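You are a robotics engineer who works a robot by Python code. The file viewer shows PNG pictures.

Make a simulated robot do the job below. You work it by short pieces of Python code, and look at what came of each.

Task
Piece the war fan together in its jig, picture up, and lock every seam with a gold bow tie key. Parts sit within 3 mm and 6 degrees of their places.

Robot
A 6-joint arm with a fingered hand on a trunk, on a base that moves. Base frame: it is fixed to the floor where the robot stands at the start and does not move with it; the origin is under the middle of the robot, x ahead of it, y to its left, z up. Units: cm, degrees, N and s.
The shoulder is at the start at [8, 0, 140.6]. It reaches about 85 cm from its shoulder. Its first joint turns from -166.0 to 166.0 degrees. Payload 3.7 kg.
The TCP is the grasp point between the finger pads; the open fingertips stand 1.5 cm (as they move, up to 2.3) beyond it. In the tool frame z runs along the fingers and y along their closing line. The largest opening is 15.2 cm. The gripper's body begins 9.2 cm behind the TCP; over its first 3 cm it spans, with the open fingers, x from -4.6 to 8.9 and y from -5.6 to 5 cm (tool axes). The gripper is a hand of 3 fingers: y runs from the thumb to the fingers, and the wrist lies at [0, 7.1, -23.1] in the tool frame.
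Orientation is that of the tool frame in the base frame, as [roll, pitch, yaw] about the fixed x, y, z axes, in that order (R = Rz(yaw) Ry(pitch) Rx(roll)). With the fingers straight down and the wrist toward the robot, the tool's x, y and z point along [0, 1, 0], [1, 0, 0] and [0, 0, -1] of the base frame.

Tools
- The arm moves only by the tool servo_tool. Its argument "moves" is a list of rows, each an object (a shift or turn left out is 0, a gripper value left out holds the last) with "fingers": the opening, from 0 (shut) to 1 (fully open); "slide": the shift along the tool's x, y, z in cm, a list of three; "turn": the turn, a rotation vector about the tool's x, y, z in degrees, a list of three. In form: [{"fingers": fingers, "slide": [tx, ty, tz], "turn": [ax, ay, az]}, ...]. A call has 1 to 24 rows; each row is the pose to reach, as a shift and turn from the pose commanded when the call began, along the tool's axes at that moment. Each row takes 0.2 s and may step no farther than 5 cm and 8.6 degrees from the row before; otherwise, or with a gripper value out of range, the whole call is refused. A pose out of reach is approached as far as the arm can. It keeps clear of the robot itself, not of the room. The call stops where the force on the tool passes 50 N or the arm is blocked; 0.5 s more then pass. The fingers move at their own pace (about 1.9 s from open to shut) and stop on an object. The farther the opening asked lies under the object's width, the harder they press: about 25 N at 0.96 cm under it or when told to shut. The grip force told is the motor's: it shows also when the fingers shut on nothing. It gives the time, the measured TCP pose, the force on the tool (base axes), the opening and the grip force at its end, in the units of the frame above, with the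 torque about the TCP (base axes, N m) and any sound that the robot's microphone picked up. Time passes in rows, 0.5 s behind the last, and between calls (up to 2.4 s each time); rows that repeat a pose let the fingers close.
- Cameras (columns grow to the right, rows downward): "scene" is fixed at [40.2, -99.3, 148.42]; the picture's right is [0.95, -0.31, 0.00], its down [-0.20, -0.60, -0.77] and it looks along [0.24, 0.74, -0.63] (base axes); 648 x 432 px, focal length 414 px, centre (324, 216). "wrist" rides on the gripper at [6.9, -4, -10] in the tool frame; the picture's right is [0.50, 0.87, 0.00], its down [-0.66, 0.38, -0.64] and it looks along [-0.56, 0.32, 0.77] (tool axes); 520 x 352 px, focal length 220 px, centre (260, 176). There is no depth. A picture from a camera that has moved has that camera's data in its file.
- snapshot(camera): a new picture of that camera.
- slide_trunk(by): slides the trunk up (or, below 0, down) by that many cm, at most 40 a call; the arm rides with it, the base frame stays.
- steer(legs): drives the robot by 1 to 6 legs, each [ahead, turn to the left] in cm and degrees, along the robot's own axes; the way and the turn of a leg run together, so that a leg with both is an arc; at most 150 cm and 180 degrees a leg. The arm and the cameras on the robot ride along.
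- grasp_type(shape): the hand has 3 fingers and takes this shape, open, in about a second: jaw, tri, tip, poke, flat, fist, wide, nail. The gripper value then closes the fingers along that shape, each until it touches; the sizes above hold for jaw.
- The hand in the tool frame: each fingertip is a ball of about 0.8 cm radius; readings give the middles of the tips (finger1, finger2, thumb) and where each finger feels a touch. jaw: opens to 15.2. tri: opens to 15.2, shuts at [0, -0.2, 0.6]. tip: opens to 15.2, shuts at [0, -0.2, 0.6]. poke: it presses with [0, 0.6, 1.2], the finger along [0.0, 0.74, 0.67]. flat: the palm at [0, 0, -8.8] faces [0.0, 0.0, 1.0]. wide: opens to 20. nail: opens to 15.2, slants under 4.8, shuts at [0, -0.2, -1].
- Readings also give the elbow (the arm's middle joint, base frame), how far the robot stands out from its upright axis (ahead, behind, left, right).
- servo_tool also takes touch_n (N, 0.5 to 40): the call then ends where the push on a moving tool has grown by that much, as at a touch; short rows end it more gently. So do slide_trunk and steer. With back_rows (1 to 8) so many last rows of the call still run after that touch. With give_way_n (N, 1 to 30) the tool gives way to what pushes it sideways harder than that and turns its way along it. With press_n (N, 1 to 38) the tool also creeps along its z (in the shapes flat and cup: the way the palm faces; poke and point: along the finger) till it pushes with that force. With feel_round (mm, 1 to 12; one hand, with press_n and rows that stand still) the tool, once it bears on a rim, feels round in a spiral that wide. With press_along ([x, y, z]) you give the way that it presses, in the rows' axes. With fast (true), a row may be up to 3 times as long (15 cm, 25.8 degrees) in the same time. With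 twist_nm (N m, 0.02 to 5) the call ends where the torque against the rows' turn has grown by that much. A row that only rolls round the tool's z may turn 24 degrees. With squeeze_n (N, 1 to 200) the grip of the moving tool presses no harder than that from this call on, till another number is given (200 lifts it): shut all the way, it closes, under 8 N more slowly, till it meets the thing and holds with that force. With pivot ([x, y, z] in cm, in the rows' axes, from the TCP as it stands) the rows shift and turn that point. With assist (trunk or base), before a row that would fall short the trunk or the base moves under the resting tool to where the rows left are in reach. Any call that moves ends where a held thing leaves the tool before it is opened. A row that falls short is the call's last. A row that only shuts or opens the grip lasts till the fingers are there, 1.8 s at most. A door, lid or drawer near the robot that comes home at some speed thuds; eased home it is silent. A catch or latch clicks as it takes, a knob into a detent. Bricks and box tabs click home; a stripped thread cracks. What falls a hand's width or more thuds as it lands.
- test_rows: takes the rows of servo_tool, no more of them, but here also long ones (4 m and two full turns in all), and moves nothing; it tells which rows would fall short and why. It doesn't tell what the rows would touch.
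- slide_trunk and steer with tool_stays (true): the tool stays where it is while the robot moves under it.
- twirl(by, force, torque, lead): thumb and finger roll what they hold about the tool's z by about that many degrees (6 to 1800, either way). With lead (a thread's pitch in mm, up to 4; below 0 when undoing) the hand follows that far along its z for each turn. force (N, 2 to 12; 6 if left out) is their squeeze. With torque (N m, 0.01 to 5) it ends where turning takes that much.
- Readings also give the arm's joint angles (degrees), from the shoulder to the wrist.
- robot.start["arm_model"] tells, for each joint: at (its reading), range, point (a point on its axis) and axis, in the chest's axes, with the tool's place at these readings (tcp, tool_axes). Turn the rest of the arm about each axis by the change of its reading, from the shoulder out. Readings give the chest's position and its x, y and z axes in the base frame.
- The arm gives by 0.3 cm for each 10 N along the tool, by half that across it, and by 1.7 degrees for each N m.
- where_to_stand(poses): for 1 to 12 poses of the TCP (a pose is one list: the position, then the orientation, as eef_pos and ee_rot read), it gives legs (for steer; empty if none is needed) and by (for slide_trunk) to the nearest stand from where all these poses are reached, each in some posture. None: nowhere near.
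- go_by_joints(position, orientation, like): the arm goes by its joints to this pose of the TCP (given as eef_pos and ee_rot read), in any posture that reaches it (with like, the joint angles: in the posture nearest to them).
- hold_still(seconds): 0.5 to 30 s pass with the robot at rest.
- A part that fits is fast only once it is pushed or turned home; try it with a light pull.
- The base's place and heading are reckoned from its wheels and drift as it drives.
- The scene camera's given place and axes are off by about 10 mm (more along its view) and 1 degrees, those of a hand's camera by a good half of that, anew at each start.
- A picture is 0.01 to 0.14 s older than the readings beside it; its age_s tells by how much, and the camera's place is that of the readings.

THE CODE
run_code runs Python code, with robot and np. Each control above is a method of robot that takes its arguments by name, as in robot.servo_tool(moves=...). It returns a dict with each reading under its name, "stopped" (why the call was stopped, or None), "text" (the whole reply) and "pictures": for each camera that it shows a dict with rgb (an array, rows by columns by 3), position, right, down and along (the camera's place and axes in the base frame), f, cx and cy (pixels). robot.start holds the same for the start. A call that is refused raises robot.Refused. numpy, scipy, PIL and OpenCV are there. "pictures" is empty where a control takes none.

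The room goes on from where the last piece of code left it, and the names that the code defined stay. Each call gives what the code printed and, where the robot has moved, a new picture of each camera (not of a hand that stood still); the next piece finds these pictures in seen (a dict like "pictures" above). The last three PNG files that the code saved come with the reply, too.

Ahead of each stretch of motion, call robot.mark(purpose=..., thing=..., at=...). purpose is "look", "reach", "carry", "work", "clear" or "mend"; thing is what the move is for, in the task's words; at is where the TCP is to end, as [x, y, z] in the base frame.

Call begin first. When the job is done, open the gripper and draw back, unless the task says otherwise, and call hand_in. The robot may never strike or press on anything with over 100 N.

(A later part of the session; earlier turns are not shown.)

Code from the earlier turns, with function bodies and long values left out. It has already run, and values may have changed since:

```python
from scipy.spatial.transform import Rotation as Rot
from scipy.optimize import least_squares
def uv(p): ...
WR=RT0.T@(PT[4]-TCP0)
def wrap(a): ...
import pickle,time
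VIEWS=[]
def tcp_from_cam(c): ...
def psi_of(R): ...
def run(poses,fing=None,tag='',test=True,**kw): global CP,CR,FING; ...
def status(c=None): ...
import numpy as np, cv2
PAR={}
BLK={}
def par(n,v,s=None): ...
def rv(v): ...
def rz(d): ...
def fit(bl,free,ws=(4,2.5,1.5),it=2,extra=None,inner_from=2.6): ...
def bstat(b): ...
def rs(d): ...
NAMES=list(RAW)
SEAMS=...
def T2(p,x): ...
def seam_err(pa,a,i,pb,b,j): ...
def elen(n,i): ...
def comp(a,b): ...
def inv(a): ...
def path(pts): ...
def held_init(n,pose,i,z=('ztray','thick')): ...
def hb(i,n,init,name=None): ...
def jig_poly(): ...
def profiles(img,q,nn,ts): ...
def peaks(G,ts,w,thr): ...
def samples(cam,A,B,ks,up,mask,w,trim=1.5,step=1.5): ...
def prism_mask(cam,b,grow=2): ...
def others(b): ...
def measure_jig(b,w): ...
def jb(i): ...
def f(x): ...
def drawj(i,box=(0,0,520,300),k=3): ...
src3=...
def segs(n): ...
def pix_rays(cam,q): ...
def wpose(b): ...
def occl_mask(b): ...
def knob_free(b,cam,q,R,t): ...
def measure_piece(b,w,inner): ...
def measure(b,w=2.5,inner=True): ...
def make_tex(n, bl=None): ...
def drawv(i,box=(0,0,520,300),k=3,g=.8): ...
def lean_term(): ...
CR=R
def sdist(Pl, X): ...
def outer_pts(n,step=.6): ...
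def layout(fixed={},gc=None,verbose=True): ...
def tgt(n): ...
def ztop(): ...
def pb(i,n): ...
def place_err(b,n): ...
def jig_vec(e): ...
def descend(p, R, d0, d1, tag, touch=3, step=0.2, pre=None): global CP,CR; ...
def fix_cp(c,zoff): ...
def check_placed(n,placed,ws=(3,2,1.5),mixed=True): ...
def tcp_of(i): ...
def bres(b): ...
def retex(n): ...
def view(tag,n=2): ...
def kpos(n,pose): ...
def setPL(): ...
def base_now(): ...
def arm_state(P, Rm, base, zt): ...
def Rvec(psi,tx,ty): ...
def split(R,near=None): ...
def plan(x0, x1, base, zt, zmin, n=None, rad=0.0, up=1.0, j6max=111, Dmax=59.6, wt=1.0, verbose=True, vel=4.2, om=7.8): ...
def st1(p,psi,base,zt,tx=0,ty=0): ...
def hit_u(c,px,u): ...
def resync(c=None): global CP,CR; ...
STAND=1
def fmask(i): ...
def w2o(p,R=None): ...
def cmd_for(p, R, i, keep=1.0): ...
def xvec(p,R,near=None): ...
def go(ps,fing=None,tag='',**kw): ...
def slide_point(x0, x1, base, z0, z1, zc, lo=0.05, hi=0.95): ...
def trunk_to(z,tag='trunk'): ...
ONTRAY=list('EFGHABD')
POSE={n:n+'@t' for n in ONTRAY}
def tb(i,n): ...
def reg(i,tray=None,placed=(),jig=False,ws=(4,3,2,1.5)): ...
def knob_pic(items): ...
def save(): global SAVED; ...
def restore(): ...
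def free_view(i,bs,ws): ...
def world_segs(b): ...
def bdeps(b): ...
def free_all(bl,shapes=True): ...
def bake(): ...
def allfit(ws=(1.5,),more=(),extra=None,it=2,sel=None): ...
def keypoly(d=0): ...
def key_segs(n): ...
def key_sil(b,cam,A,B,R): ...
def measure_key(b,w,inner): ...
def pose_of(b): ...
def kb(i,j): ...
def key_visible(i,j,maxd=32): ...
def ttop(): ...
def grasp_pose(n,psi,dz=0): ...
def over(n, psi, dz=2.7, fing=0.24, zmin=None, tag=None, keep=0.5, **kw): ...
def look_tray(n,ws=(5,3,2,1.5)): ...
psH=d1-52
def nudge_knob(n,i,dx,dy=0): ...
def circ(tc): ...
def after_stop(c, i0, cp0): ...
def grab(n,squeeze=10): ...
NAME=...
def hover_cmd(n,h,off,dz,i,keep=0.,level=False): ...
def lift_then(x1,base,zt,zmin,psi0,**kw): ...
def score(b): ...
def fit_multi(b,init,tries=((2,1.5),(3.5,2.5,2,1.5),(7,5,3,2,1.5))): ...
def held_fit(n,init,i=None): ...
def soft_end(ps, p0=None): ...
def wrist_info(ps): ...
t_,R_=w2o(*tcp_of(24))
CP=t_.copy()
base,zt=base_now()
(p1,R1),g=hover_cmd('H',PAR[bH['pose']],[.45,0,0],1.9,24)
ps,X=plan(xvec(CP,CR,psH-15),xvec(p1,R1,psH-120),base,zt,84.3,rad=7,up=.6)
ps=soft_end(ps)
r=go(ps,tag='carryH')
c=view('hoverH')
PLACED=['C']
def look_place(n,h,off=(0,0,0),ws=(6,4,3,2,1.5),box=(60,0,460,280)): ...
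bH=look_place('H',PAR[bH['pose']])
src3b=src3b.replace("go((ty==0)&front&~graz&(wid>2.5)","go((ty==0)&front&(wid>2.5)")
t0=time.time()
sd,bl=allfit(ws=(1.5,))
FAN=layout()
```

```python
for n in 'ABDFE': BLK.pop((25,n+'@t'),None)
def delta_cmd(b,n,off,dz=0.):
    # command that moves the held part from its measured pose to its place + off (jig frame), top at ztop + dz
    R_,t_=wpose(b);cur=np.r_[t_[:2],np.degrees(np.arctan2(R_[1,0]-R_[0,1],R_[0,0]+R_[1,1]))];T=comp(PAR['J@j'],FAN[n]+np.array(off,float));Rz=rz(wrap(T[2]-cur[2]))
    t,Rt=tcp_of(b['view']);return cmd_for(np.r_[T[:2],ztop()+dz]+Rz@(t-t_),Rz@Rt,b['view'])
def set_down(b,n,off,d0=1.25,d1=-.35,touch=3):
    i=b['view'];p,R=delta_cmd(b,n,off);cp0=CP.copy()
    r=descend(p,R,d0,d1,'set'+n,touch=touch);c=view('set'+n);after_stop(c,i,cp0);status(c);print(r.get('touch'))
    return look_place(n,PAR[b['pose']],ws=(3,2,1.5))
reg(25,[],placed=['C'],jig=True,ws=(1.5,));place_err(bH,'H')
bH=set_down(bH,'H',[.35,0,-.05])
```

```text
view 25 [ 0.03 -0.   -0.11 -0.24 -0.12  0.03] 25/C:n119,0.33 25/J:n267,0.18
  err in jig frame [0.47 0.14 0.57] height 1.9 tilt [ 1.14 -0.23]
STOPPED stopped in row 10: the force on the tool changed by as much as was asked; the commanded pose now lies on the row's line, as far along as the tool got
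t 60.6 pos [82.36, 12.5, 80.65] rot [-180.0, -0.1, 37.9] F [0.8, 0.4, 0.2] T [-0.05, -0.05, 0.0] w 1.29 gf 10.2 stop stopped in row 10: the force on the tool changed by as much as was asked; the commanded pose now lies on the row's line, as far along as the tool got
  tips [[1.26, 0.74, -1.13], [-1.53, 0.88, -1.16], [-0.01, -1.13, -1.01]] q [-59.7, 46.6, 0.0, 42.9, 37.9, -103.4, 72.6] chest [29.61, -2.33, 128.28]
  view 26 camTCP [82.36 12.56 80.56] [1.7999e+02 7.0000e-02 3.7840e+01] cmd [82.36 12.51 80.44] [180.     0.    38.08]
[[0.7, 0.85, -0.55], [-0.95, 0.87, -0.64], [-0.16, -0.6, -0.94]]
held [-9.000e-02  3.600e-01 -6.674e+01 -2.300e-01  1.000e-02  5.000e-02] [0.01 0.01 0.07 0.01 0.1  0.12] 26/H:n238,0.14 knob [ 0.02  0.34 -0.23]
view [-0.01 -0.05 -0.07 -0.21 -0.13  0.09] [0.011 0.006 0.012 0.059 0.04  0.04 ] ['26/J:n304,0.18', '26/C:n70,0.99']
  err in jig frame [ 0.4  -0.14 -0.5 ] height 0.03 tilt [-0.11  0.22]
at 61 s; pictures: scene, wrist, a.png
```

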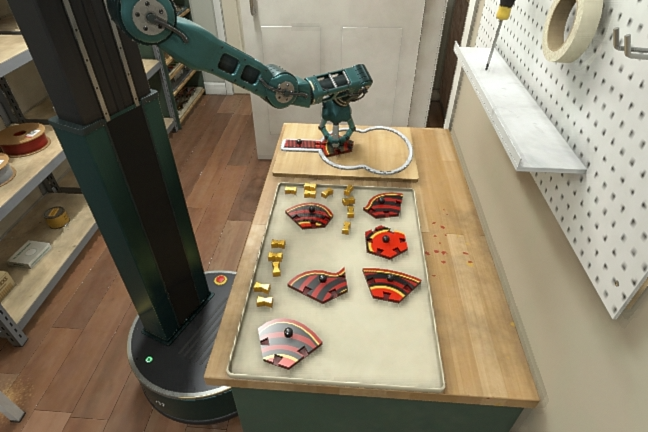

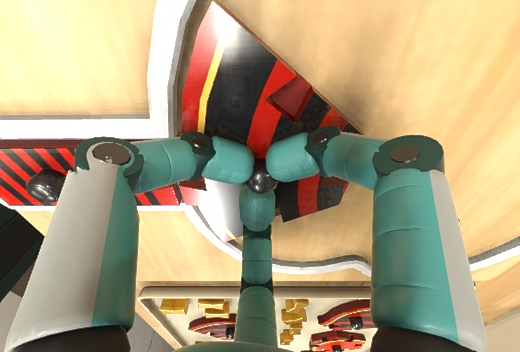

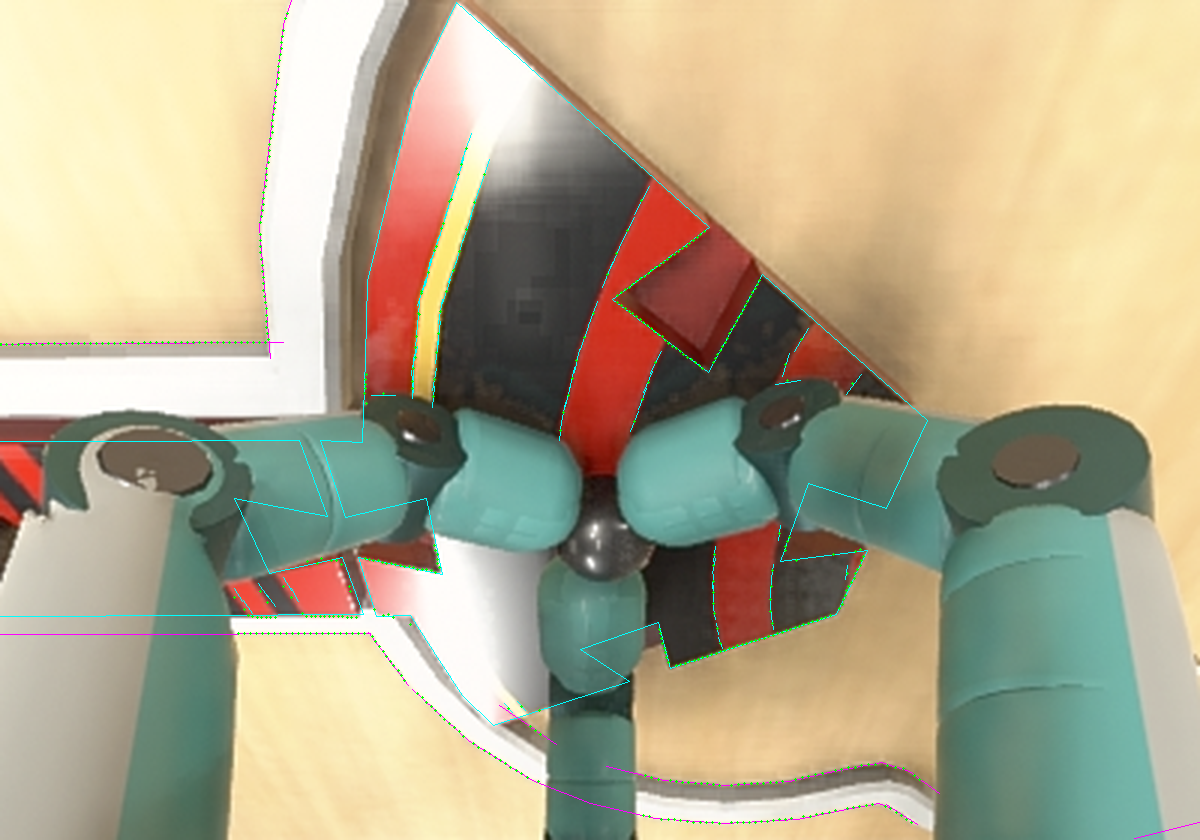

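```python
def slide_to(b,n,off,touch=4,rows=4,dz=.02):
    global CP,CR
    i=b['view'];p,R=delta_cmd(b,n,off);p[2]=CP[2]+dz;p0,R0=CP.copy(),CR
    robot.mark(purpose='work',thing=NAME[n],at=list(p))
    r=run(path([(p,R,rows)]),tag='slide'+n,touch_n=touch);c=view('slide'+n)
    if r['stopped']:
        s=np.clip((tcp_from_cam(c)[0]-VIEWS[i]['T'][0])@(p-p0)/((p-p0)@(p-p0)),0,1);CP=p0+(p-p0)*s;CR=rv(Rot.from_matrix(R@R0.T).as_rotvec(degrees=True)*s)@R0
    status(c);return look_place(n,PAR[b['pose']],ws=(3,2,1.5))
bH=slide_to(bH,'H',[-.08,-.02,-.1])
```

```text
t 61.9 pos [81.99, 12.82, 80.7] rot [179.9, 0.0, 38.6] F [0.7, -0.4, 0.4] T [0.03, -0.02, 0.01] w 1.28 gf 9.8 stop None
  tips [[1.26, 0.74, -1.13], [-1.53, 0.88, -1.16], [-0.01, -1.13, -1.01]] q [-60.1, 45.6, 0.0, 45.1, 38.0, -104.4, 73.3] chest [29.63, -2.32, 128.28]
  view 27 camTCP [82.   12.88 80.58] [-1.7992e+02  4.0000e-02  3.8490e+01] cmd [81.95 12.8  80.46] [180.     0.    38.48]
held [ -0.09   0.35 -66.59  -0.22   0.49  -0.1 ] [0.01 0.   0.07 0.01 0.1  0.1 ] 27/H:n270,0.18 knob [ 0.02  0.34 -0.22]
view [-0.05 -0.08  0.04 -0.1  -0.05 -0.09] [0.014 0.007 0.017 0.067 0.042 0.041] ['27/J:n311,0.10', '27/C:n53,1.31']
  err in jig frame [-0.07 -0.02  0.11] height 0.15 tilt [ 0.41 -0.26]
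at 62 s; pictures: scene, wrist, a.png
```

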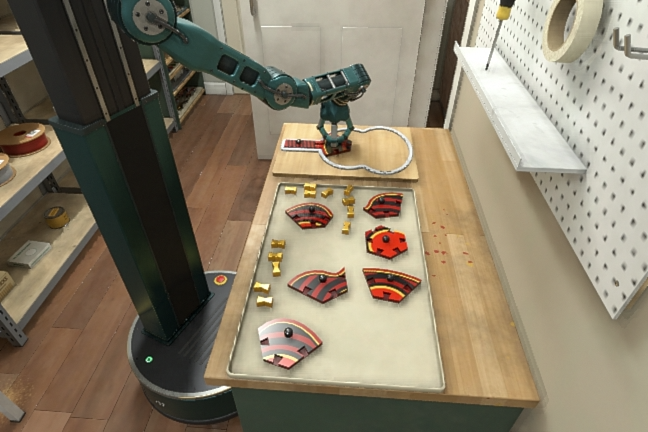

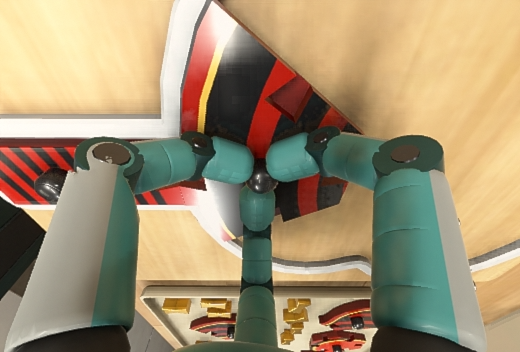

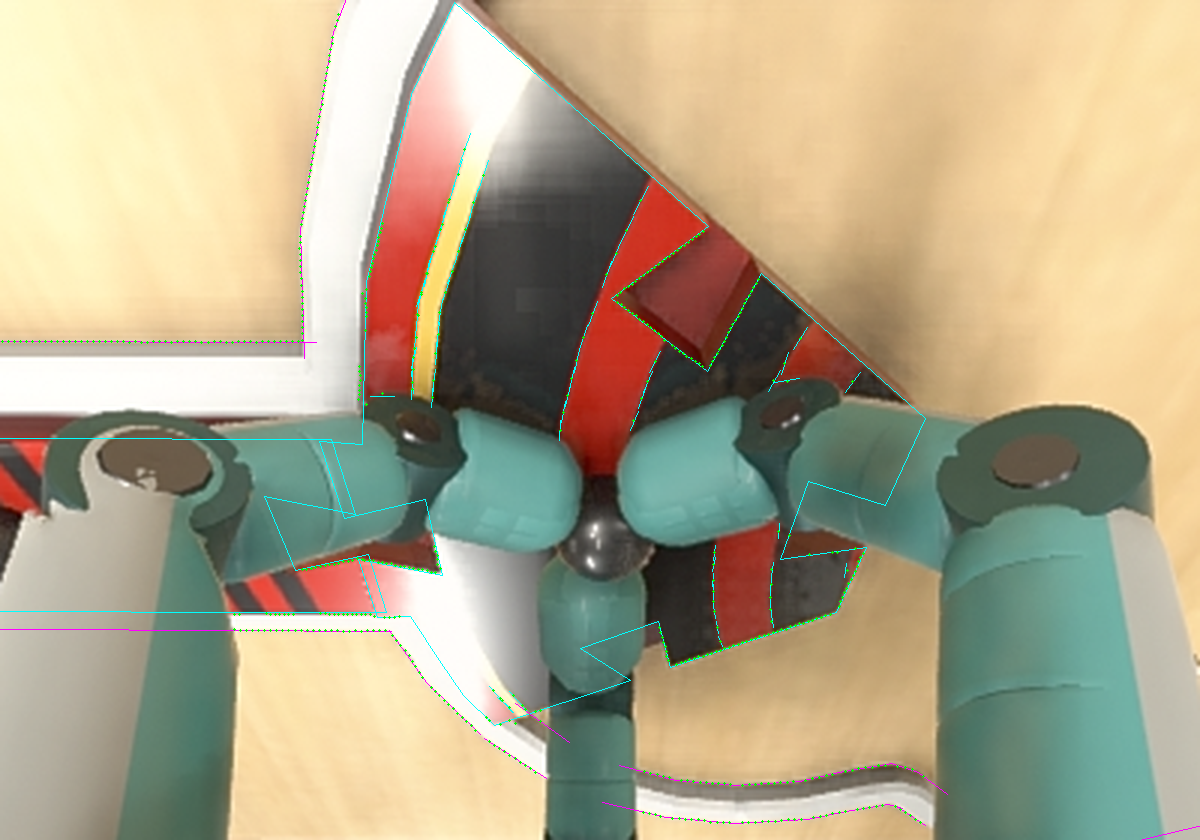

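```python
JPOSE={'C':'C@j'};NJ=[0]
def repose(n,init=None):
    NJ[0]+=1;name='%s@j%d'%(n,NJ[0]);par(name,PAR[JPOSE[n]] if init is None else init,[.4,.4,4]);JPOSE[n]=name;return name
def pb(i,n): return BLK.setdefault((i,JPOSE[n]),dict(view=i,obj=n,pose=JPOSE[n],z=['zjig','thick'],mixed=True))
def release(n,down=0.,up=6.5,f=.21):
    robot.mark(purpose='clear',thing=NAME.get(n,n),at=list(CP+[0,0,up]));p0=CP-[0,0,down]
    ps=([(p0,CR)] if down>.03 else [])+[(p0+[0,0,z],CR) for z in (0.02,.06,.25,1.6,(1.6+up)/2+.5,up)]
    return run(ps,fing=([None] if down>.03 else [])+[f,f,f,f,.24,.24],tag='clear'+n)
def cur_of(b):
    R_,t_=wpose(b);return np.r_[t_[:2],np.degrees(np.arctan2(R_[1,0]-R_[0,1],R_[0,0]+R_[1,1]))]
def off_of(n):
    e=comp(inv(PAR['J@j']),PAR[JPOSE[n]])-FAN[n];e[2]=wrap(e[2]);return e
def seams_now():
    o=[]
    for a,i,b,j in SEAMS:
        if a in PLACED and b in PLACED: o.append('%s%s%s'%(a,b,seam_err(PAR[JPOSE[a]],a,i,PAR[JPOSE[b]],b,j).round(2)))
    print('seams (gap,shear,angle):',' '.join(o));print('off place:',' '.join(n+str(off_of(n).round(2)) for n in PLACED))
def check_placed(moved,box=(0,0,520,300),k=3):
    i=len(VIEWS)-1;tcp_of(i);bs=[jb(i)]+[pb(i,m) for m in PLACED]
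    fit([bs[0]]+[b for b in bs[1:] if b['obj'] not in moved],['v%d'%i],ws=(4,3,2,1.5))
    for m in moved: fit_multi(pb(i,m),PAR[JPOSE[m]].copy(),((2,1.5),(3.5,2.5,2,1.5)))
    sd=fit(bs,['v%d'%i]+[JPOSE[m] for m in moved],ws=(1.5,));print('view',PAR['v%d'%i].round(2),[bstat(x) for x in bs],[sd[JPOSE[m]].round(2) for m in moved]);seams_now();drawv(i,box,k).save('a.png')
BLK.pop((27,'C@j'));fit([jb(27)],['v27'],ws=(2,1.5));place_err(bH,'H')
release('H',down=.1);c=view('clearH');status(c)
repose('C',PAR['C@j']-np.r_[jig_vec([.12,0])[:2],0]);repose('H',cur_of(bH));PLACED.append('H');check_placed('CH')
```

```text
err in jig frame [-0.06 -0.01  0.12] height 0.17 tilt [ 0.43 -0.3 ]
t 64.6 pos [81.82, 12.94, 87.08] rot [179.9, 0.0, 38.3] F [-0.2, 0.0, 0.6] T [0.04, 0.0, -0.02] w 3.63 gf 0.1 stop None
  tips [[2.19, 1.26, -0.96], [-2.38, 1.32, -0.99], [0.0, -2.69, -0.98]] q [-60.0, 45.4, 0.0, 59.3, 41.2, -115.2, 82.8] chest [29.63, -2.32, 128.28]
  view 28 camTCP [81.93 12.68 86.98] [ 1.7999e+02 -3.0000e-02  3.8450e+01] cmd [81.95 12.8  86.86] [180.     0.    38.48]
view [-0.05  0.03 -0.08 -0.1   0.05 -0.15] ['28/J:n253,0.15', '28/C:n138,0.19', '28/H:n294,0.35'] [array([0.01, 0.02, 0.18]), array([0.01, 0.01, 0.1 ])]
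seams (gap,shear,angle): HC[ 0.08 -0.09  0.21]
off place: C[-0.1  -0.08 -0.1 ] H[-0.05 -0.01 -0.12]
at 65 s; pictures: scene, wrist, a.png
```

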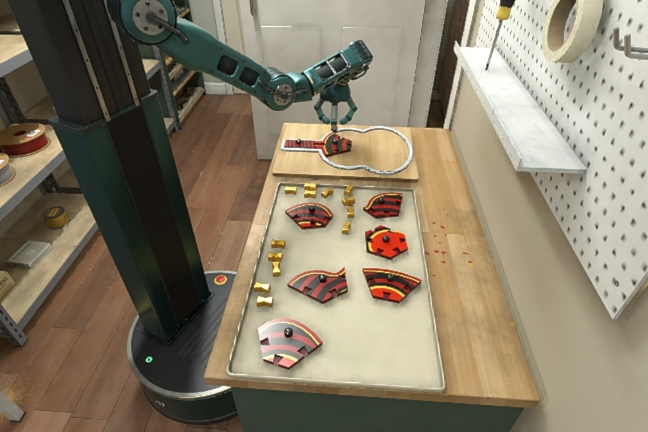

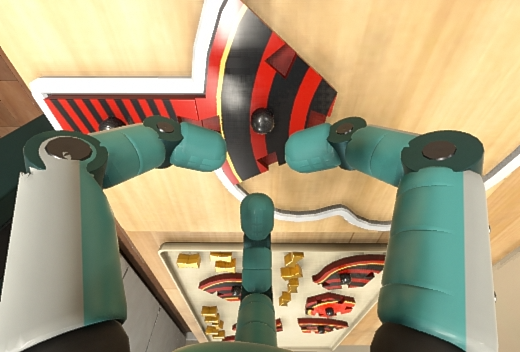

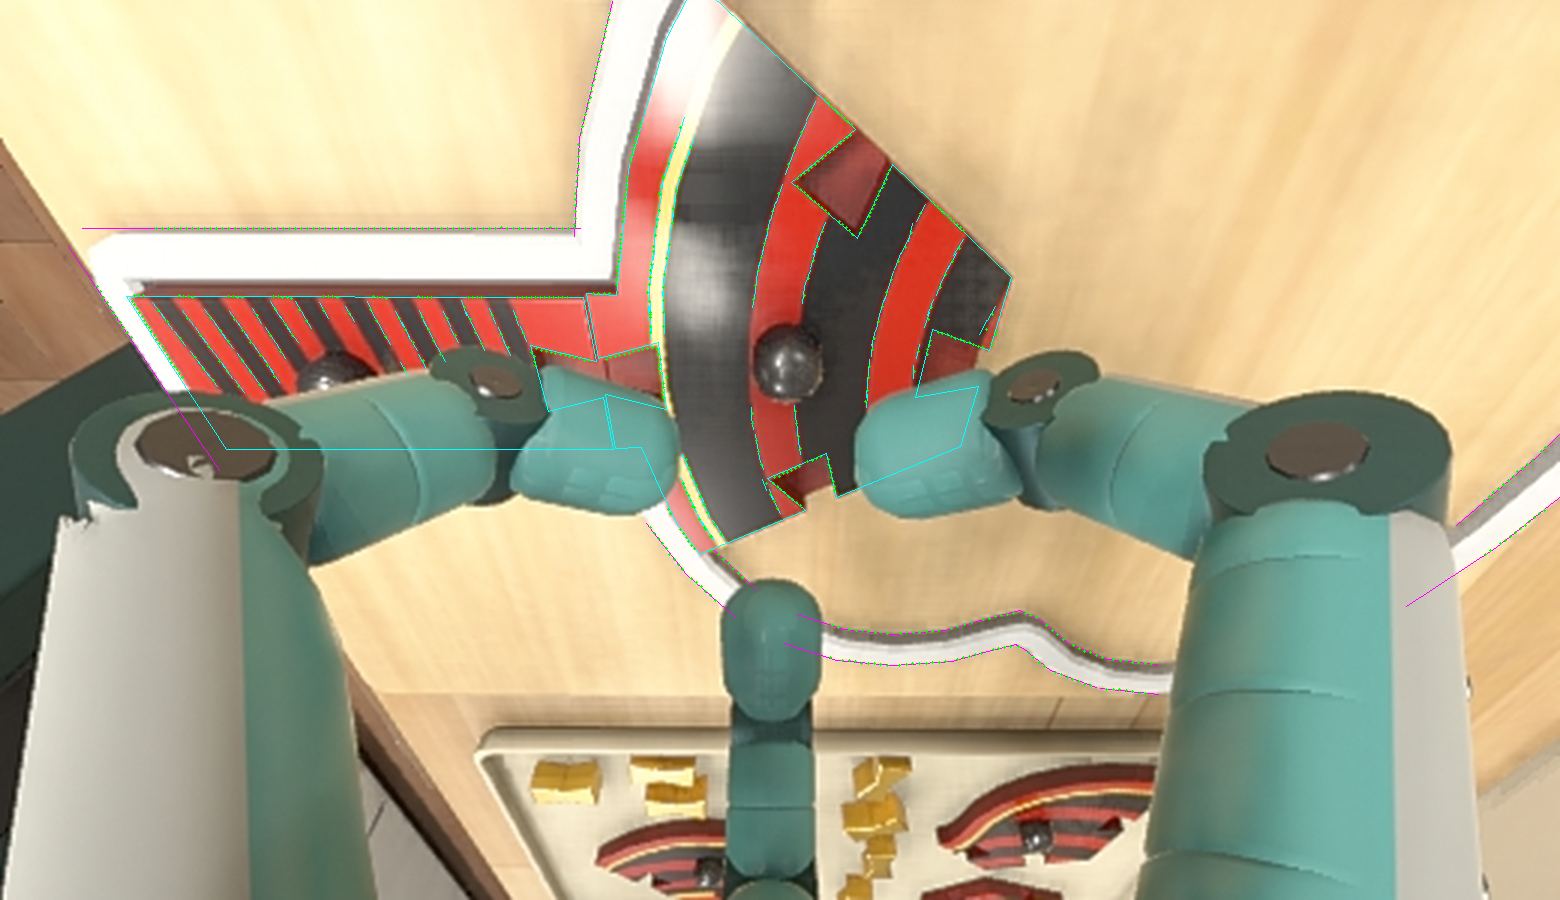

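```python
def options(n,zs,phis,z2s=None,base2=None):
    base,zt=base_now();b2=base if base2 is None else base2;S=T2(base,[8,0]);k1=w2o([*kpos(n,POSE[n]),0])[:2];k2=w2o([*kpos(n,tgt(n)),0])[:2];dl=wrap(tgt(n)[2]-PAR[POSE[n]][2])
    d1=np.degrees(np.arctan2(*(k1-S)[::-1]));d2=np.degrees(np.arctan2(*(k2-T2(b2,[8,0]))[::-1]));print(n,'dirs',round(d1,1),round(d2,1),'turn',round(dl,1),'dist',np.linalg.norm(k1-S).round(1),np.linalg.norm(k2-T2(b2,[8,0])).round(1))
    for z,z2 in zip(zs,z2s or zs):
        for ph in phis: print(z,z2,'phi',ph,round(wrap(d1+ph+dl-d2)),'psi',round(d1+ph),'pick',st1([*k1,79.5],d1+ph,base,z)[:3],st1([*k1,82.2],d1+ph,base,z)[1],'place',st1([*k2,80.5],d1+ph+dl,b2,z2)[:3],st1([*k2,82.5],d1+ph+dl,b2,z2)[1])
    return d1,dl
d1,dl=options('E',(126,128.3,131),(96,100,104));print(psi_of(CR))
```

```text
E dirs -52.7 24.6 turn -9.8 dist 42.1 60.9
126 126 phi 96 9 psi 43 pick [ 49.3 115.4 -92.4] 119.1 place [  58.4   54.  -167.6] 58.5
126 126 phi 100 13 psi 47 pick [ 49.7 117.5 -89. ] 121.2 place [  58.5   54.4 -162. ] 58.9
126 126 phi 104 17 psi 51 pick [ 50.1 119.5 -85.6] 123.2 place [  58.6   54.9 -156.5] 59.5
128.3 128.3 phi 96 9 psi 43 pick [ 50.5 112.1 -89. ] 116.0 place [  59.3   47.9 -166.4] 53.2
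128.3 128.3 phi 100 13 psi 47 pick [ 50.9 114.1 -85.6] 118.0 place [  59.4   48.3 -160.4] 53.7
128.3 128.3 phi 104 17 psi 51 pick [ 51.3 116.1 -82.2] 120.0 place [  59.5   48.8 -154.4] 54.2
131 131 phi 96 9 psi 43 pick [ 51.9 107.9 -85.1] 112.1 place [  60.5   37.4 -163.8] 45.8
131 131 phi 100 13 psi 47 pick [ 52.3 109.9 -81.7] 114.1 place [  60.6   37.3 -156.3] 46.1
131 131 phi 104 17 psi 51 pick [ 52.7 111.8 -78.2] 116.1 place [  60.7   36.1 -148.1] 46.6
128.4830273373539
at 65 s; pictures: none, as the robot has not moved
```

```python
def over(n,psi,dz=2.6,fing=.24,zmin=None,keep=.3,**kw):
    base,zt=base_now();bth=PAR['base%d'%STAND][2];g,Rg=grasp_pose(n,psi+bth,dz);p,R=cmd_for(g,Rg,len(VIEWS)-1,keep)
    x0=xvec(CP,CR,kw.pop('psi0',psi));x1=xvec(p,R,psi);ps,X=plan(x0,x1,base,zt,zmin or min(x0[2],84.5),**kw);ps=soft_end(ps);wrist_info(ps)
    r=go(ps,fing,tag='over'+n);c=view('over'+n);status(c);return c
robot.mark(purpose='reach',thing=NAME['E'],at=list(w2o([*kpos('E','E@t'),79.5])))
trunk_to(133.2);psE=d1+101
c=over('E',psE,up=.6);look_tray('E')
```

```text
plan n16 step4.4/6.9 Dmax58.0 j6max111 j7 -75..-81 elbow102 tilt2 z82.2-86.9
wrist farthest [ 77.1  34.4 109.2] tcp u max 75.5
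t 69.9 pos [60.84, -41.59, 82.48] rot [-180.0, 0.1, -41.7] F [0.3, 0.4, -0.1] T [0.02, 0.0, -0.03] w 3.63 gf 0.1 stop None
  tips [[2.36, 1.33, -0.96], [-2.38, 1.32, -0.99], [0.0, -2.69, -0.98]] q [18.4, 25.5, 0.0, 75.7, 40.4, -111.7, 81.7] chest [29.65, -2.33, 133.19]
  view 29 camTCP [ 60.83 -41.57  82.41] [ 1.7993e+02  1.5000e-01 -4.1640e+01] cmd [ 61.07 -41.35  82.17] [-1.7998e+02 -2.0000e-02 -4.1640e+01]
view 29 [ 0.1   0.02  0.07  0.05 -0.04  0.02] 29/G:n118,0.13 29/A:n16,0.13
E moved by [-0.01  0.01  0.01] 29/E:n312,0.17
[ 0.11  0.01  0.07  0.03 -0.07 -0.  ] 29/E:n313,0.16
at 70 s; pictures: scene, wrist, a.png
```

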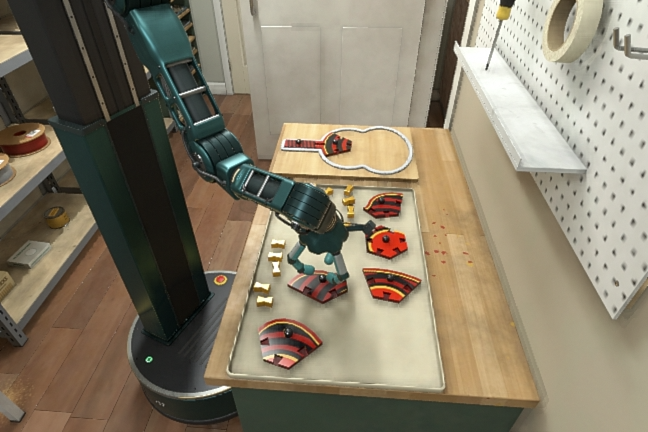

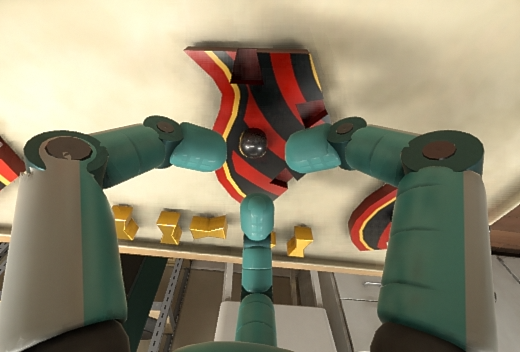

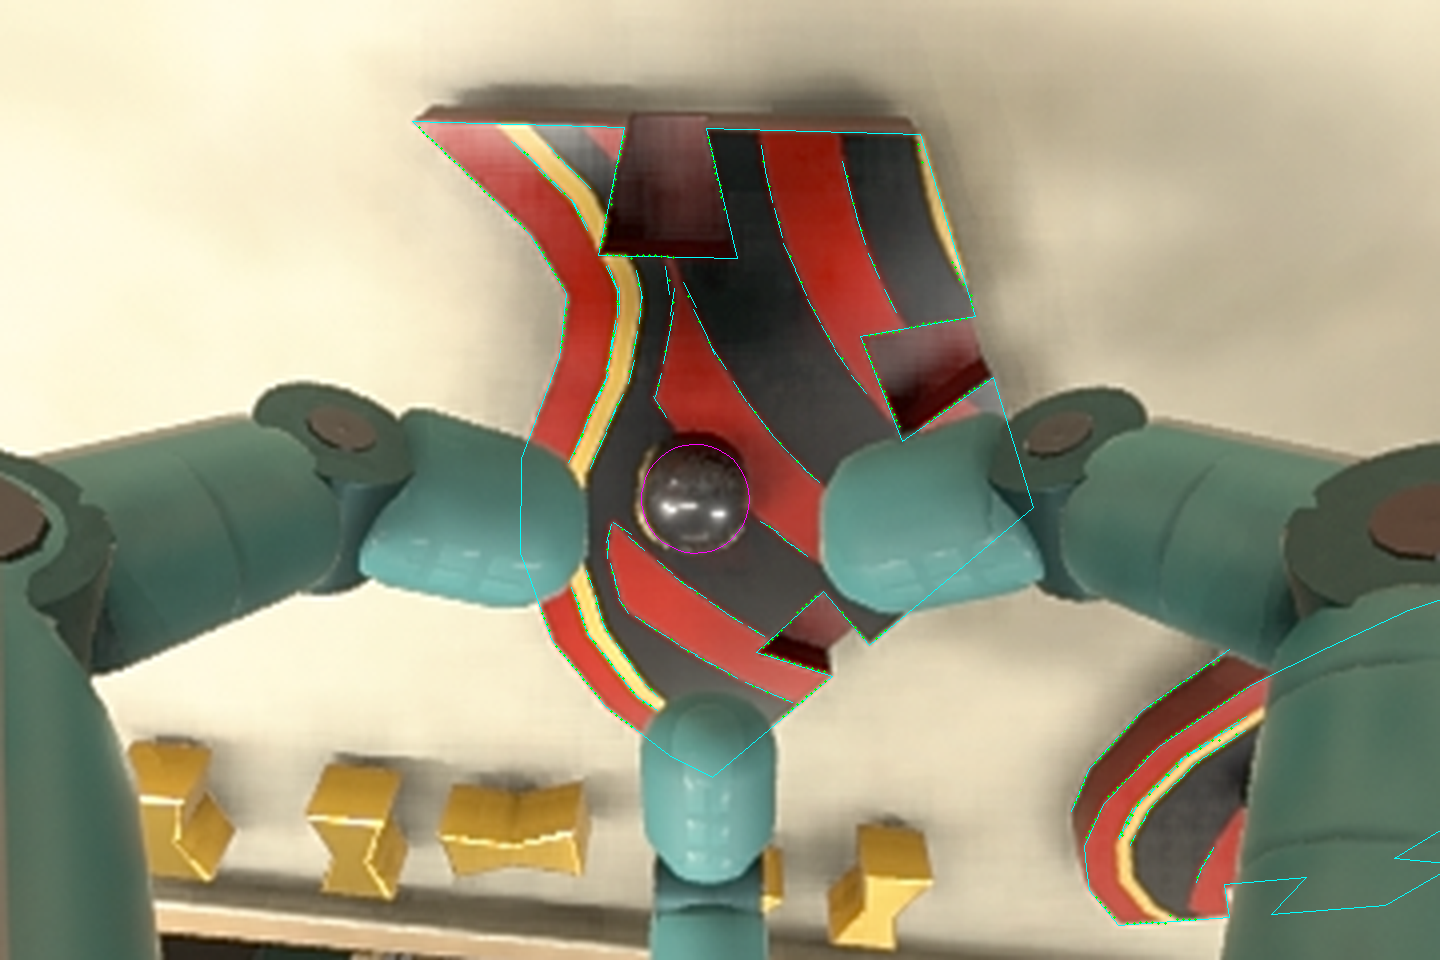

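```python
def after_stop(c,i0,cp0,keep=.3):
    if np.isnan(CP[2]): CP[2]=tcp_from_cam(c)[0][2]+keep*(cp0[2]-VIEWS[i0]['T'][0][2])
def grab(n,squeeze=10,keep=.3):
    i=len(VIEWS)-1;psi=psi_of(tcp_of(i)[1]);g,Rg=grasp_pose(n,psi);p,R=cmd_for(g,Rg,i,keep);cp0=CP.copy()
    robot.mark(purpose='reach',thing=NAME[n],at=list(w2o(g)))
    r=descend(p,R,.6,-.6,'touch'+n,touch=2.2);c=view('touch'+n,1);after_stop(c,i,cp0);dz=tcp_from_cam(c)[0][2]-ttop();print('touch z over top',round(dz,2),r.get('touch'),r['wrist_force'])
    if not r['stopped'] or abs(dz+.1)>.4: status(c);return None
    r=run([(CP,CR)]*4,fing=0,tag='close'+n,squeeze_n=squeeze)
    if r['grip_force']<5: r=run([(CP,CR)]*2,fing=0,tag='close'+n)
    c=view('close'+n);status(c);print(r.get('touch'),circ(r.get('touch')))
    if circ(r.get('touch')) is None or r['grip_force']<5: return None
    j=c['i'];tcp_of(j);b=held_fit(n,held_init(n,POSE[n],j));ONTRAY.remove(n);reg(j);return b
def piece_tex(n):
    print('tex',make_tex(n,[b for b in BLK.values() if b['obj']==n and b['view']!='S' and not b.get('off') and not b.get('mixed') and not b.get('far')]))
bE=grab('E')
if bE is not None:
    save();sd,bl=allfit(ws=(2,1.5));piece_tex('E');sd,bl=allfit();[retex(n) for n in NAMES];FAN=layout();seams_now()
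    bE=held_fit('E',PAR[bE['pose']]);drawv(bE['view'],(80,0,440,260),4).save('a.png')
```

```text
STOPPED stopped in row 8: the force on the tool changed by as much as was asked; the commanded pose now lies on the row's line, as far along as the tool got
touch z over top -0.19 [None, [-2.15, 1.2, -0.24], [0.04, -2.52, -0.22]] [-0.4, 0.7, 1.1]
t 73.9 pos [61.03, -41.46, 79.31] rot [179.9, 0.0, -41.7] F [-1.5, -1.1, 0.6] T [0.01, 0.03, -0.01] w 1.6 gf 7.0 stop None
  tips [[1.3, 0.73, -1.02], [-1.49, 0.86, -1.01], [0.05, -1.69, -0.94]] q [18.2, 25.3, 0.0, 69.5, 38.9, -106.6, 77.4] chest [29.64, -2.31, 133.19]
  view 31 camTCP [ 61.12 -41.38  79.42] [179.84   0.22 -41.58] cmd [ 61.08 -41.32  79.33] [-1.800e+02 -4.000e-02 -4.164e+01]
[[0.79, 0.53, -0.78], [-1.0, 0.54, -0.84], [-0.14, -1.14, -0.8]] [-0.11 -0.06  1.08]
held [-2.4000e-01  1.5000e-01  1.3259e+02  9.0000e-02 -1.9000e-01 -2.8000e-01] [0.   0.01 0.06 0.01 0.13 0.15] 31/E:n284,0.43 knob [-0.3   0.1   0.09]
view 31 [-0.15 -0.06  0.    0.02 -0.08 -0.07] 31/G:n188,0.18
tex 180
gap,clear [0.017 0.085]
HC[-0.   -0.    0.15] HE[ 0.02 -0.    0.24] EG[-0.   -0.02 -0.34] GF[ 0.01 -0.    0.13] FA[0.01 0.01 0.29] AB[-0.   -0.02 -0.38] BH[0.01 0.   0.1 ] HD[0.   0.02 0.21] BD[ 0.04 -0.    0.35] AD[ 0.03 -0.   -0.13] FD[ 0.02 -0.    0.24] GD[ 0.02  0.02 -0.34] ED[ 0.17 -0.02 -4.07]
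E[0.05 0.07 0.1  0.12 0.15] F[0.07 0.08 0.09 0.11 0.14] G[0.02 0.05 0.07 0.12 0.16] H[0.06 0.07 0.08 0.09 0.1 ] A[-0.01  0.05  0.08  0.09  0.15] B[0.02 0.06 0.09 0.13 0.37] C[0.05 0.07 0.08 0.09 0.09]
seams (gap,shear,angle): HC[ 0.06 -0.08  0.14]
off place: C[-0.1  -0.09 -0.06] H[-0.04 -0.02 -0.05]
held [-2.6000e-01  1.5000e-01  1.3262e+02  8.0000e-02 -3.2000e-01 -3.0000e-01] [0.   0.01 0.06 0.01 0.12 0.13] 31/E:n309,0.36 knob [-0.32  0.1   0.08]
at 74 s; pictures: scene, wrist, a.png
```

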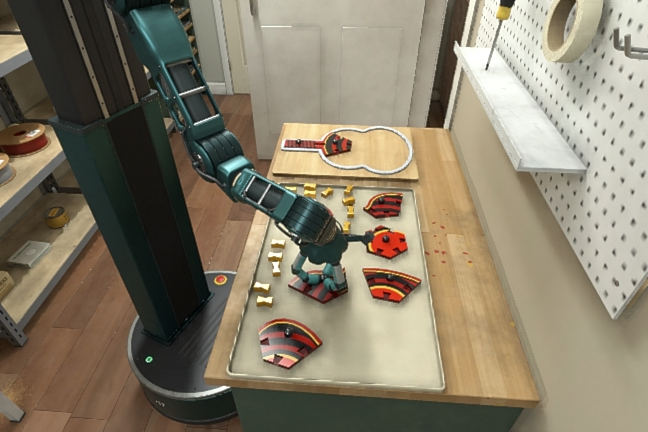

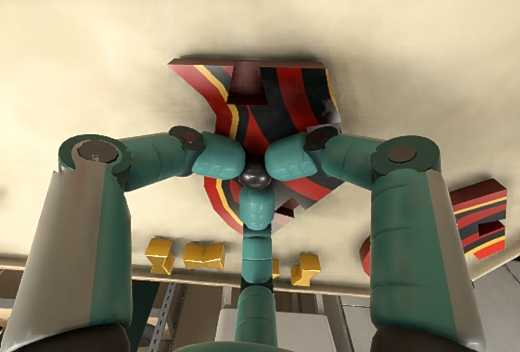

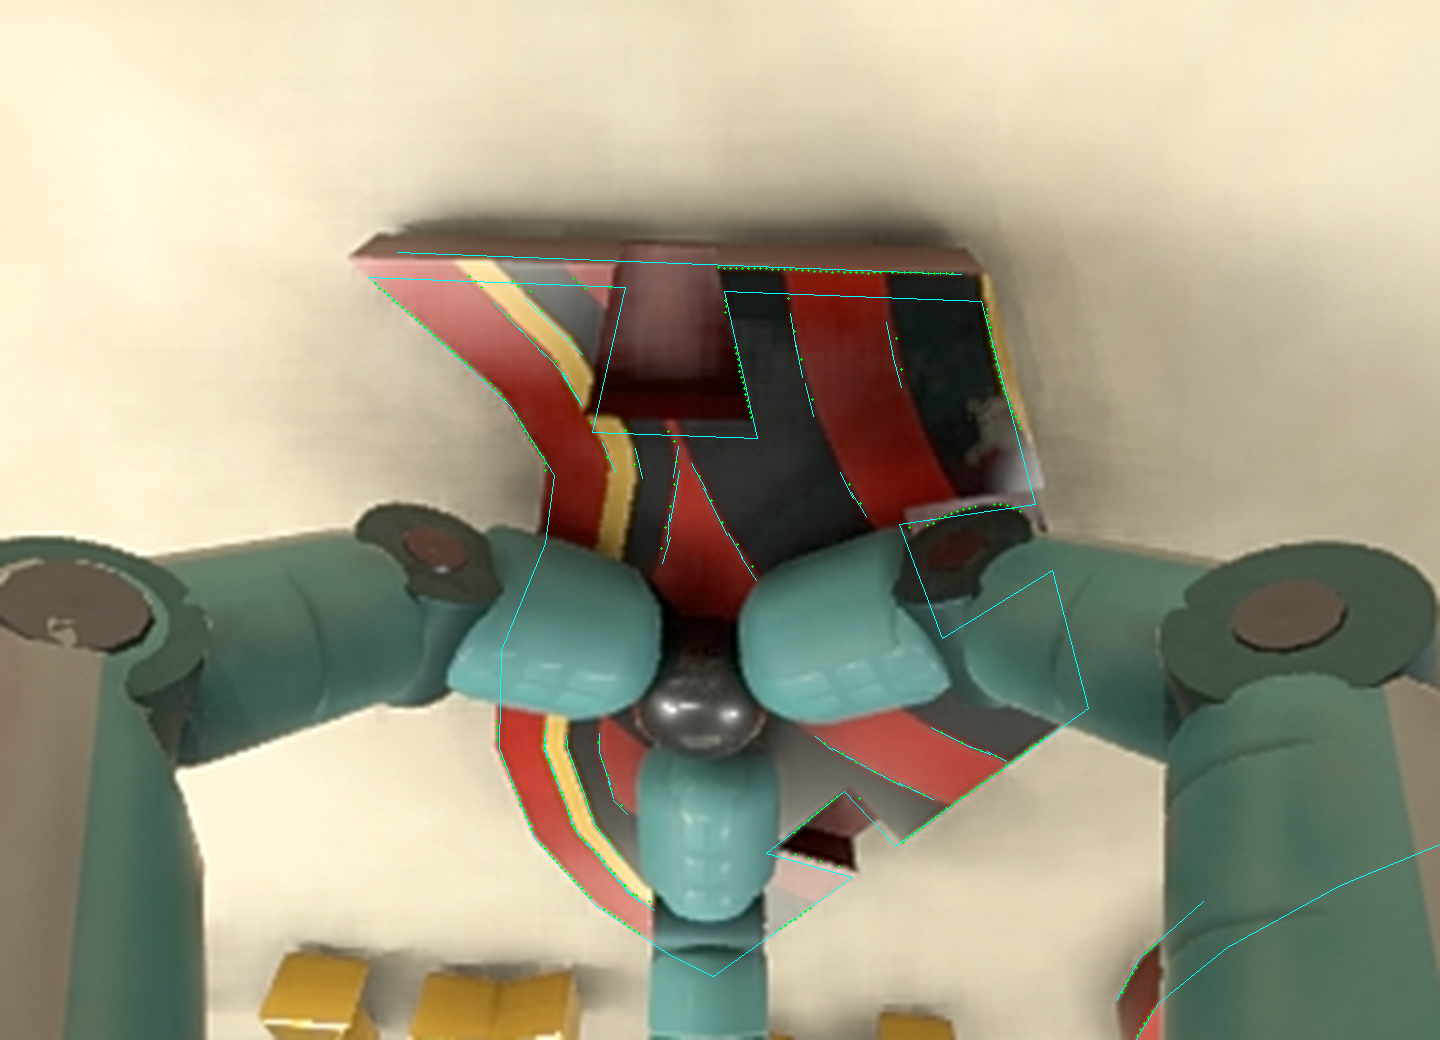

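```python
restore()
for b in BLK.values():
    if b['obj']=='E': b['I']=np.zeros(0,int);b['PX']=np.zeros((0,2));b['WT']=np.zeros(0)
def fit_multi(b,init,tries=((2,1.5),(3.5,2.5,2,1.5)),spread=0.):
    best=None;init=np.array(init);starts=[(0,0,0)]
    if spread: starts+=[(x*spread,y*spread,0) for x in(-1,0,1) for y in(-1,0,1) if x or y]+([(0,0,-spread),(0,0,spread)] if len(init)>3 else [])
    for j,st in enumerate(starts):
        for ws in (tries if j==0 else tries[-1:]):
            PAR[b['pose']][:]=init;PAR[b['pose']][:2]+=st[:2]
            if len(init)>3: PAR[b['pose']][3]+=st[2]
            sd=fit([b],[b['pose']],ws=ws,inner_from=3.6);s=score(b)
            if best is None or s>best[0]+1: best=(s,PAR[b['pose']].copy(),sd)
    PAR[b['pose']][:]=best[1];measure(b,1.5);b['score']=best[0];return best[2]
def held_fit(n,init,i=None,spread=.2):
    i=len(VIEWS)-1 if i is None else i;init=np.array(init);b=hb(i,n,init);sd=fit_multi(b,init,spread=spread);R_,t_=pose_of(b)
    print('held',PAR[b['pose']].round(2),bstat(b),'score',round(b['score']),'knob',(t_+R_@np.r_[PAR['K_'+n],0]).round(2));return b
_held_init=held_init
def held_init(n,pose,i,z=('ztray','thick')):
    h=_held_init(n,pose,i,z)
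    if n!='K': h[3]=-.2
    return h
bE=held_fit('E',held_init('E','E@t',31))
tb(31,'G');BLK.pop((31,'G@t'))
sd,bl=allfit(ws=(2,1.5));piece_tex('E');sd,bl=allfit();[retex(n) for n in NAMES];FAN=layout();seams_now();save()
print(PAR[bE['pose']].round(2),bstat(bE));drawv(31,(80,0,440,260),3).save('a.png')
```

```text
held [ 3.000e-02 -0.000e+00  1.334e+02 -1.500e-01  1.800e-01 -2.000e-02] 31/E:n426,0.28 score 255 knob [-0.03 -0.05 -0.15]
tex 183
gap,clear [0.017 0.086]
HC[ 0.   -0.    0.16] HE[0.01 0.   0.27] EG[-0.   -0.01 -0.23] GF[0.01 0.   0.17] FA[0.01 0.01 0.33] AB[-0.   -0.02 -0.35] BH[0.01 0.   0.08] HD[0.01 0.01 0.24] BD[ 0.05 -0.    0.36] AD[ 0.03 -0.   -0.12] FD[ 0.02 -0.    0.27] GD[ 0.02  0.01 -0.34] ED[ 0.16 -0.01 -4.12]
E[0.05 0.07 0.1  0.11 0.12] F[0.06 0.07 0.09 0.11 0.13] G[0.01 0.06 0.08 0.12 0.15] H[0.06 0.08 0.08 0.1  0.1 ] A[-0.01  0.05  0.08  0.09  0.15] B[0.02 0.06 0.09 0.13 0.37] C[0.06 0.07 0.08 0.09 0.09]
seams (gap,shear,angle): HC[ 0.06 -0.08  0.13]
off place: C[-0.11 -0.09 -0.06] H[-0.05 -0.02 -0.03]
[ 2.0000e-02 -2.0000e-02  1.3338e+02 -1.3000e-01  7.0000e-02  1.4000e-01] 31/E:n438,0.19
at 74 s; pictures: a.png
```

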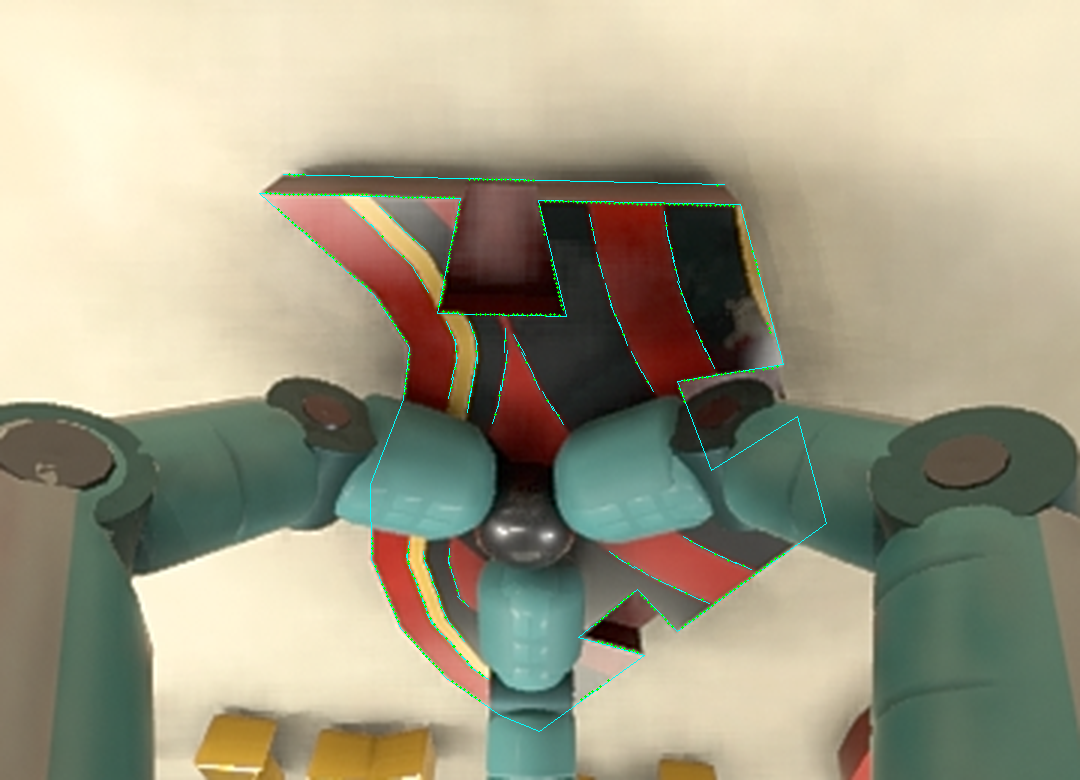

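```python
def layout(c=None,fixed={},verbose=True,shear=1.):
    Pl=jig_poly();OP={n:outer_pts(n) for n in NAMES};fr=[n for n in NAMES if n not in fixed]
    def un(x): return {**{n:x[3*k:3*k+3] for k,n in enumerate(fr)},**fixed}
    def f(x):
        ps=un(x);g=x[-2];cc=x[-1] if c is None else c;o=[]
        for a,i,b,j in SEAMS:
            e=seam_err(ps[a],a,i,ps[b],b,j);o+=[(e[0]-g)*(.1 if b=='C' and c is not None else 1),e[1]*shear,np.radians(e[2])*elen(a,i)/3.5]
        for n in fr:
            if len(OP[n]): o+=list((sdist(Pl,T2(ps[n],OP[n]))-(cc if n!='C' or c is None else .08))*.3)
        return np.array(o)
    s=least_squares(f,np.r_[np.ravel([FAN[n] for n in fr]),.05,.1],loss='soft_l1',f_scale=.04);ps=un(s.x)
    if verbose:
        print('gap,clear',s.x[-2:].round(3))
        if verbose>1: print(' '.join('%s%s%s'%(a,b,seam_err(ps[a],a,i,ps[b],b,j).round(2)) for a,i,b,j in SEAMS))
    return ps
def edge_pts(n,step=.4):
    v=PAR['V_'+n].reshape(-1,2);o=[]
    for e in range(len(v)):
        a,b=v[e],v[(e+1)%len(v)];m=max(1,int(np.linalg.norm(b-a)/step));o+=[a+(b-a)*k/m for k in range(m)]
    return np.array(o)
def clearances(n,pose):
    X=T2(pose,edge_pts(n));out={'rim':sdist(jig_poly(),X).min()}
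    for m in PLACED:
        if m==n: continue
        pm=comp(inv(PAR['J@j']),PAR[JPOSE[m]]);d=-sdist(T2(pm,PAR['V_'+m].reshape(-1,2)),X).max()
        if d<1.5: out[m]=d
    return out
def free_off(n,base_off,lim=.42):
    best=None
    for r_ in np.linspace(0,lim,4):
        for a in np.arange(0,360,15 if r_ else 999):
            o=base_off+np.r_[r_*np.cos(np.radians(a)),r_*np.sin(np.radians(a)),0];cl=clearances(n,FAN[n]+o);v=min(cl.values())
            if best is None or v>best[0]: best=(v,o,cl)
    print('entry',best[1].round(2),{k:round(float(v),2) for k,v in best[2].items()});return best[1]
def goal_off(n,c=.025):
    fx={m:comp(inv(PAR['J@j']),PAR[JPOSE[m]]) for m in PLACED if m!=n};X=layout(c,fx,verbose=2,shear=1.5);o=X[n]-FAN[n];o[2]=wrap(o[2])
    print('goal',n,o.round(2),{k:round(float(v),2) for k,v in clearances(n,FAN[n]+o).items()});return o
oE=goal_off('E');eE=free_off('E',oE)
base,zt=base_now();(p1,R1),g=hover_cmd('E',PAR[bE['pose']],eE,1.8,31)
x0=xvec(CP,CR,psE);x1=xvec(p1,R1,psE-10);xm=slide_point(x0+[0,0,4,0,0,0],x1,base,zt,123,84.3,lo=.5);print(x1,xm,st1(p1,x1[3],base,123))
robot.mark(purpose='carry',thing=NAME['E'],at=list(w2o(g)-[0,0,1.8]))
ps=soft_end(lift_then(xm,base,zt,84.3,psE,rad=7));wrist_info(ps);r=go(ps,tag='carryE');c=view('carryE');status(c);print(r.get('touch'))
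bE=look_place('E',PAR[bE['pose']],box=(0,0,520,300))
```

```text
gap,clear [0.081 0.1  ]
HC[ 0.06 -0.08  0.13] HE[ 0.08 -0.01  0.4 ] EG[ 0.06 -0.01 -0.33] GF[0.08 0.   0.16] FA[0.07 0.01 0.33] AB[ 0.05 -0.01 -0.26] BH[ 0.06  0.   -0.04] HD[ 0.06 -0.    0.3 ] BD[ 0.11 -0.    0.3 ] AD[ 0.1   0.01 -0.1 ] FD[ 0.08 -0.    0.29] GD[ 0.09  0.   -0.32] ED[ 0.23  0.   -4.2 ]
goal E [-0.02  0.05  0.11] {'rim': 0.01, 'H': 0.05}
entry [ 0.34 -0.16  0.11] {'rim': 0.06, 'H': 0.11}
[ 9.09707137e+01  1.71406841e+01  8.24007356e+01  3.87583221e+01
  7.01670930e-15 -9.11149810e-32] [ 76.0268967  -12.08759806  84.3         43.55955182   0.
   0.        ] [  56.9   64.8 -162.3  102.9]
plan n10 step4.1/0.9 Dmax52.8 j6max111 j7 -80..-128 elbow101 tilt0 z81.0-85.3
wrist farthest [ 72.   -1.1 108.2] tcp u max 74.9
t 77.0 pos [75.98, -12.15, 84.39] rot [-179.9, 0.0, -46.3] F [0.8, -0.7, -1.6] T [0.0, -0.01, 0.0] w 1.5 gf 9.6 stop None
  tips [[1.22, 0.75, -1.1], [-1.27, 0.7, -1.13], [-0.01, -1.54, -1.01]] q [-29.0, 12.9, 0.0, 99.6, 33.1, -88.8, 128.2] chest [29.65, -2.31, 133.19]
  view 32 camTCP [ 75.87 -12.11  84.24] [-1.7999e+02  4.0000e-02 -4.6310e+01] cmd [ 76.03 -12.09  84.3 ] [180.    -0.   -46.44]
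[[0.72, 0.3, -1.04], [-0.87, 0.31, -0.89], [-0.09, -1.17, -1.02]]
held [ 4.0000e-02 -1.0000e-01  1.3318e+02 -2.2000e-01  3.8000e-01  4.8000e-01] 32/E:n473,0.23 score 306 knob [-0.02 -0.14 -0.22]
view [ 0.06  0.14  0.04 -0.02  0.01 -0.05] [0.025 0.028 0.044 0.078 0.084 0.073] ['32/J:n145,0.19', '32/C:n32,0.14', '32/H:n36,0.32']
  err in jig frame [ -2.78 -32.71   4.8 ] height 3.76 tilt [-0.58  0.08]
at 77 s; pictures: scene, wrist, a.png
```

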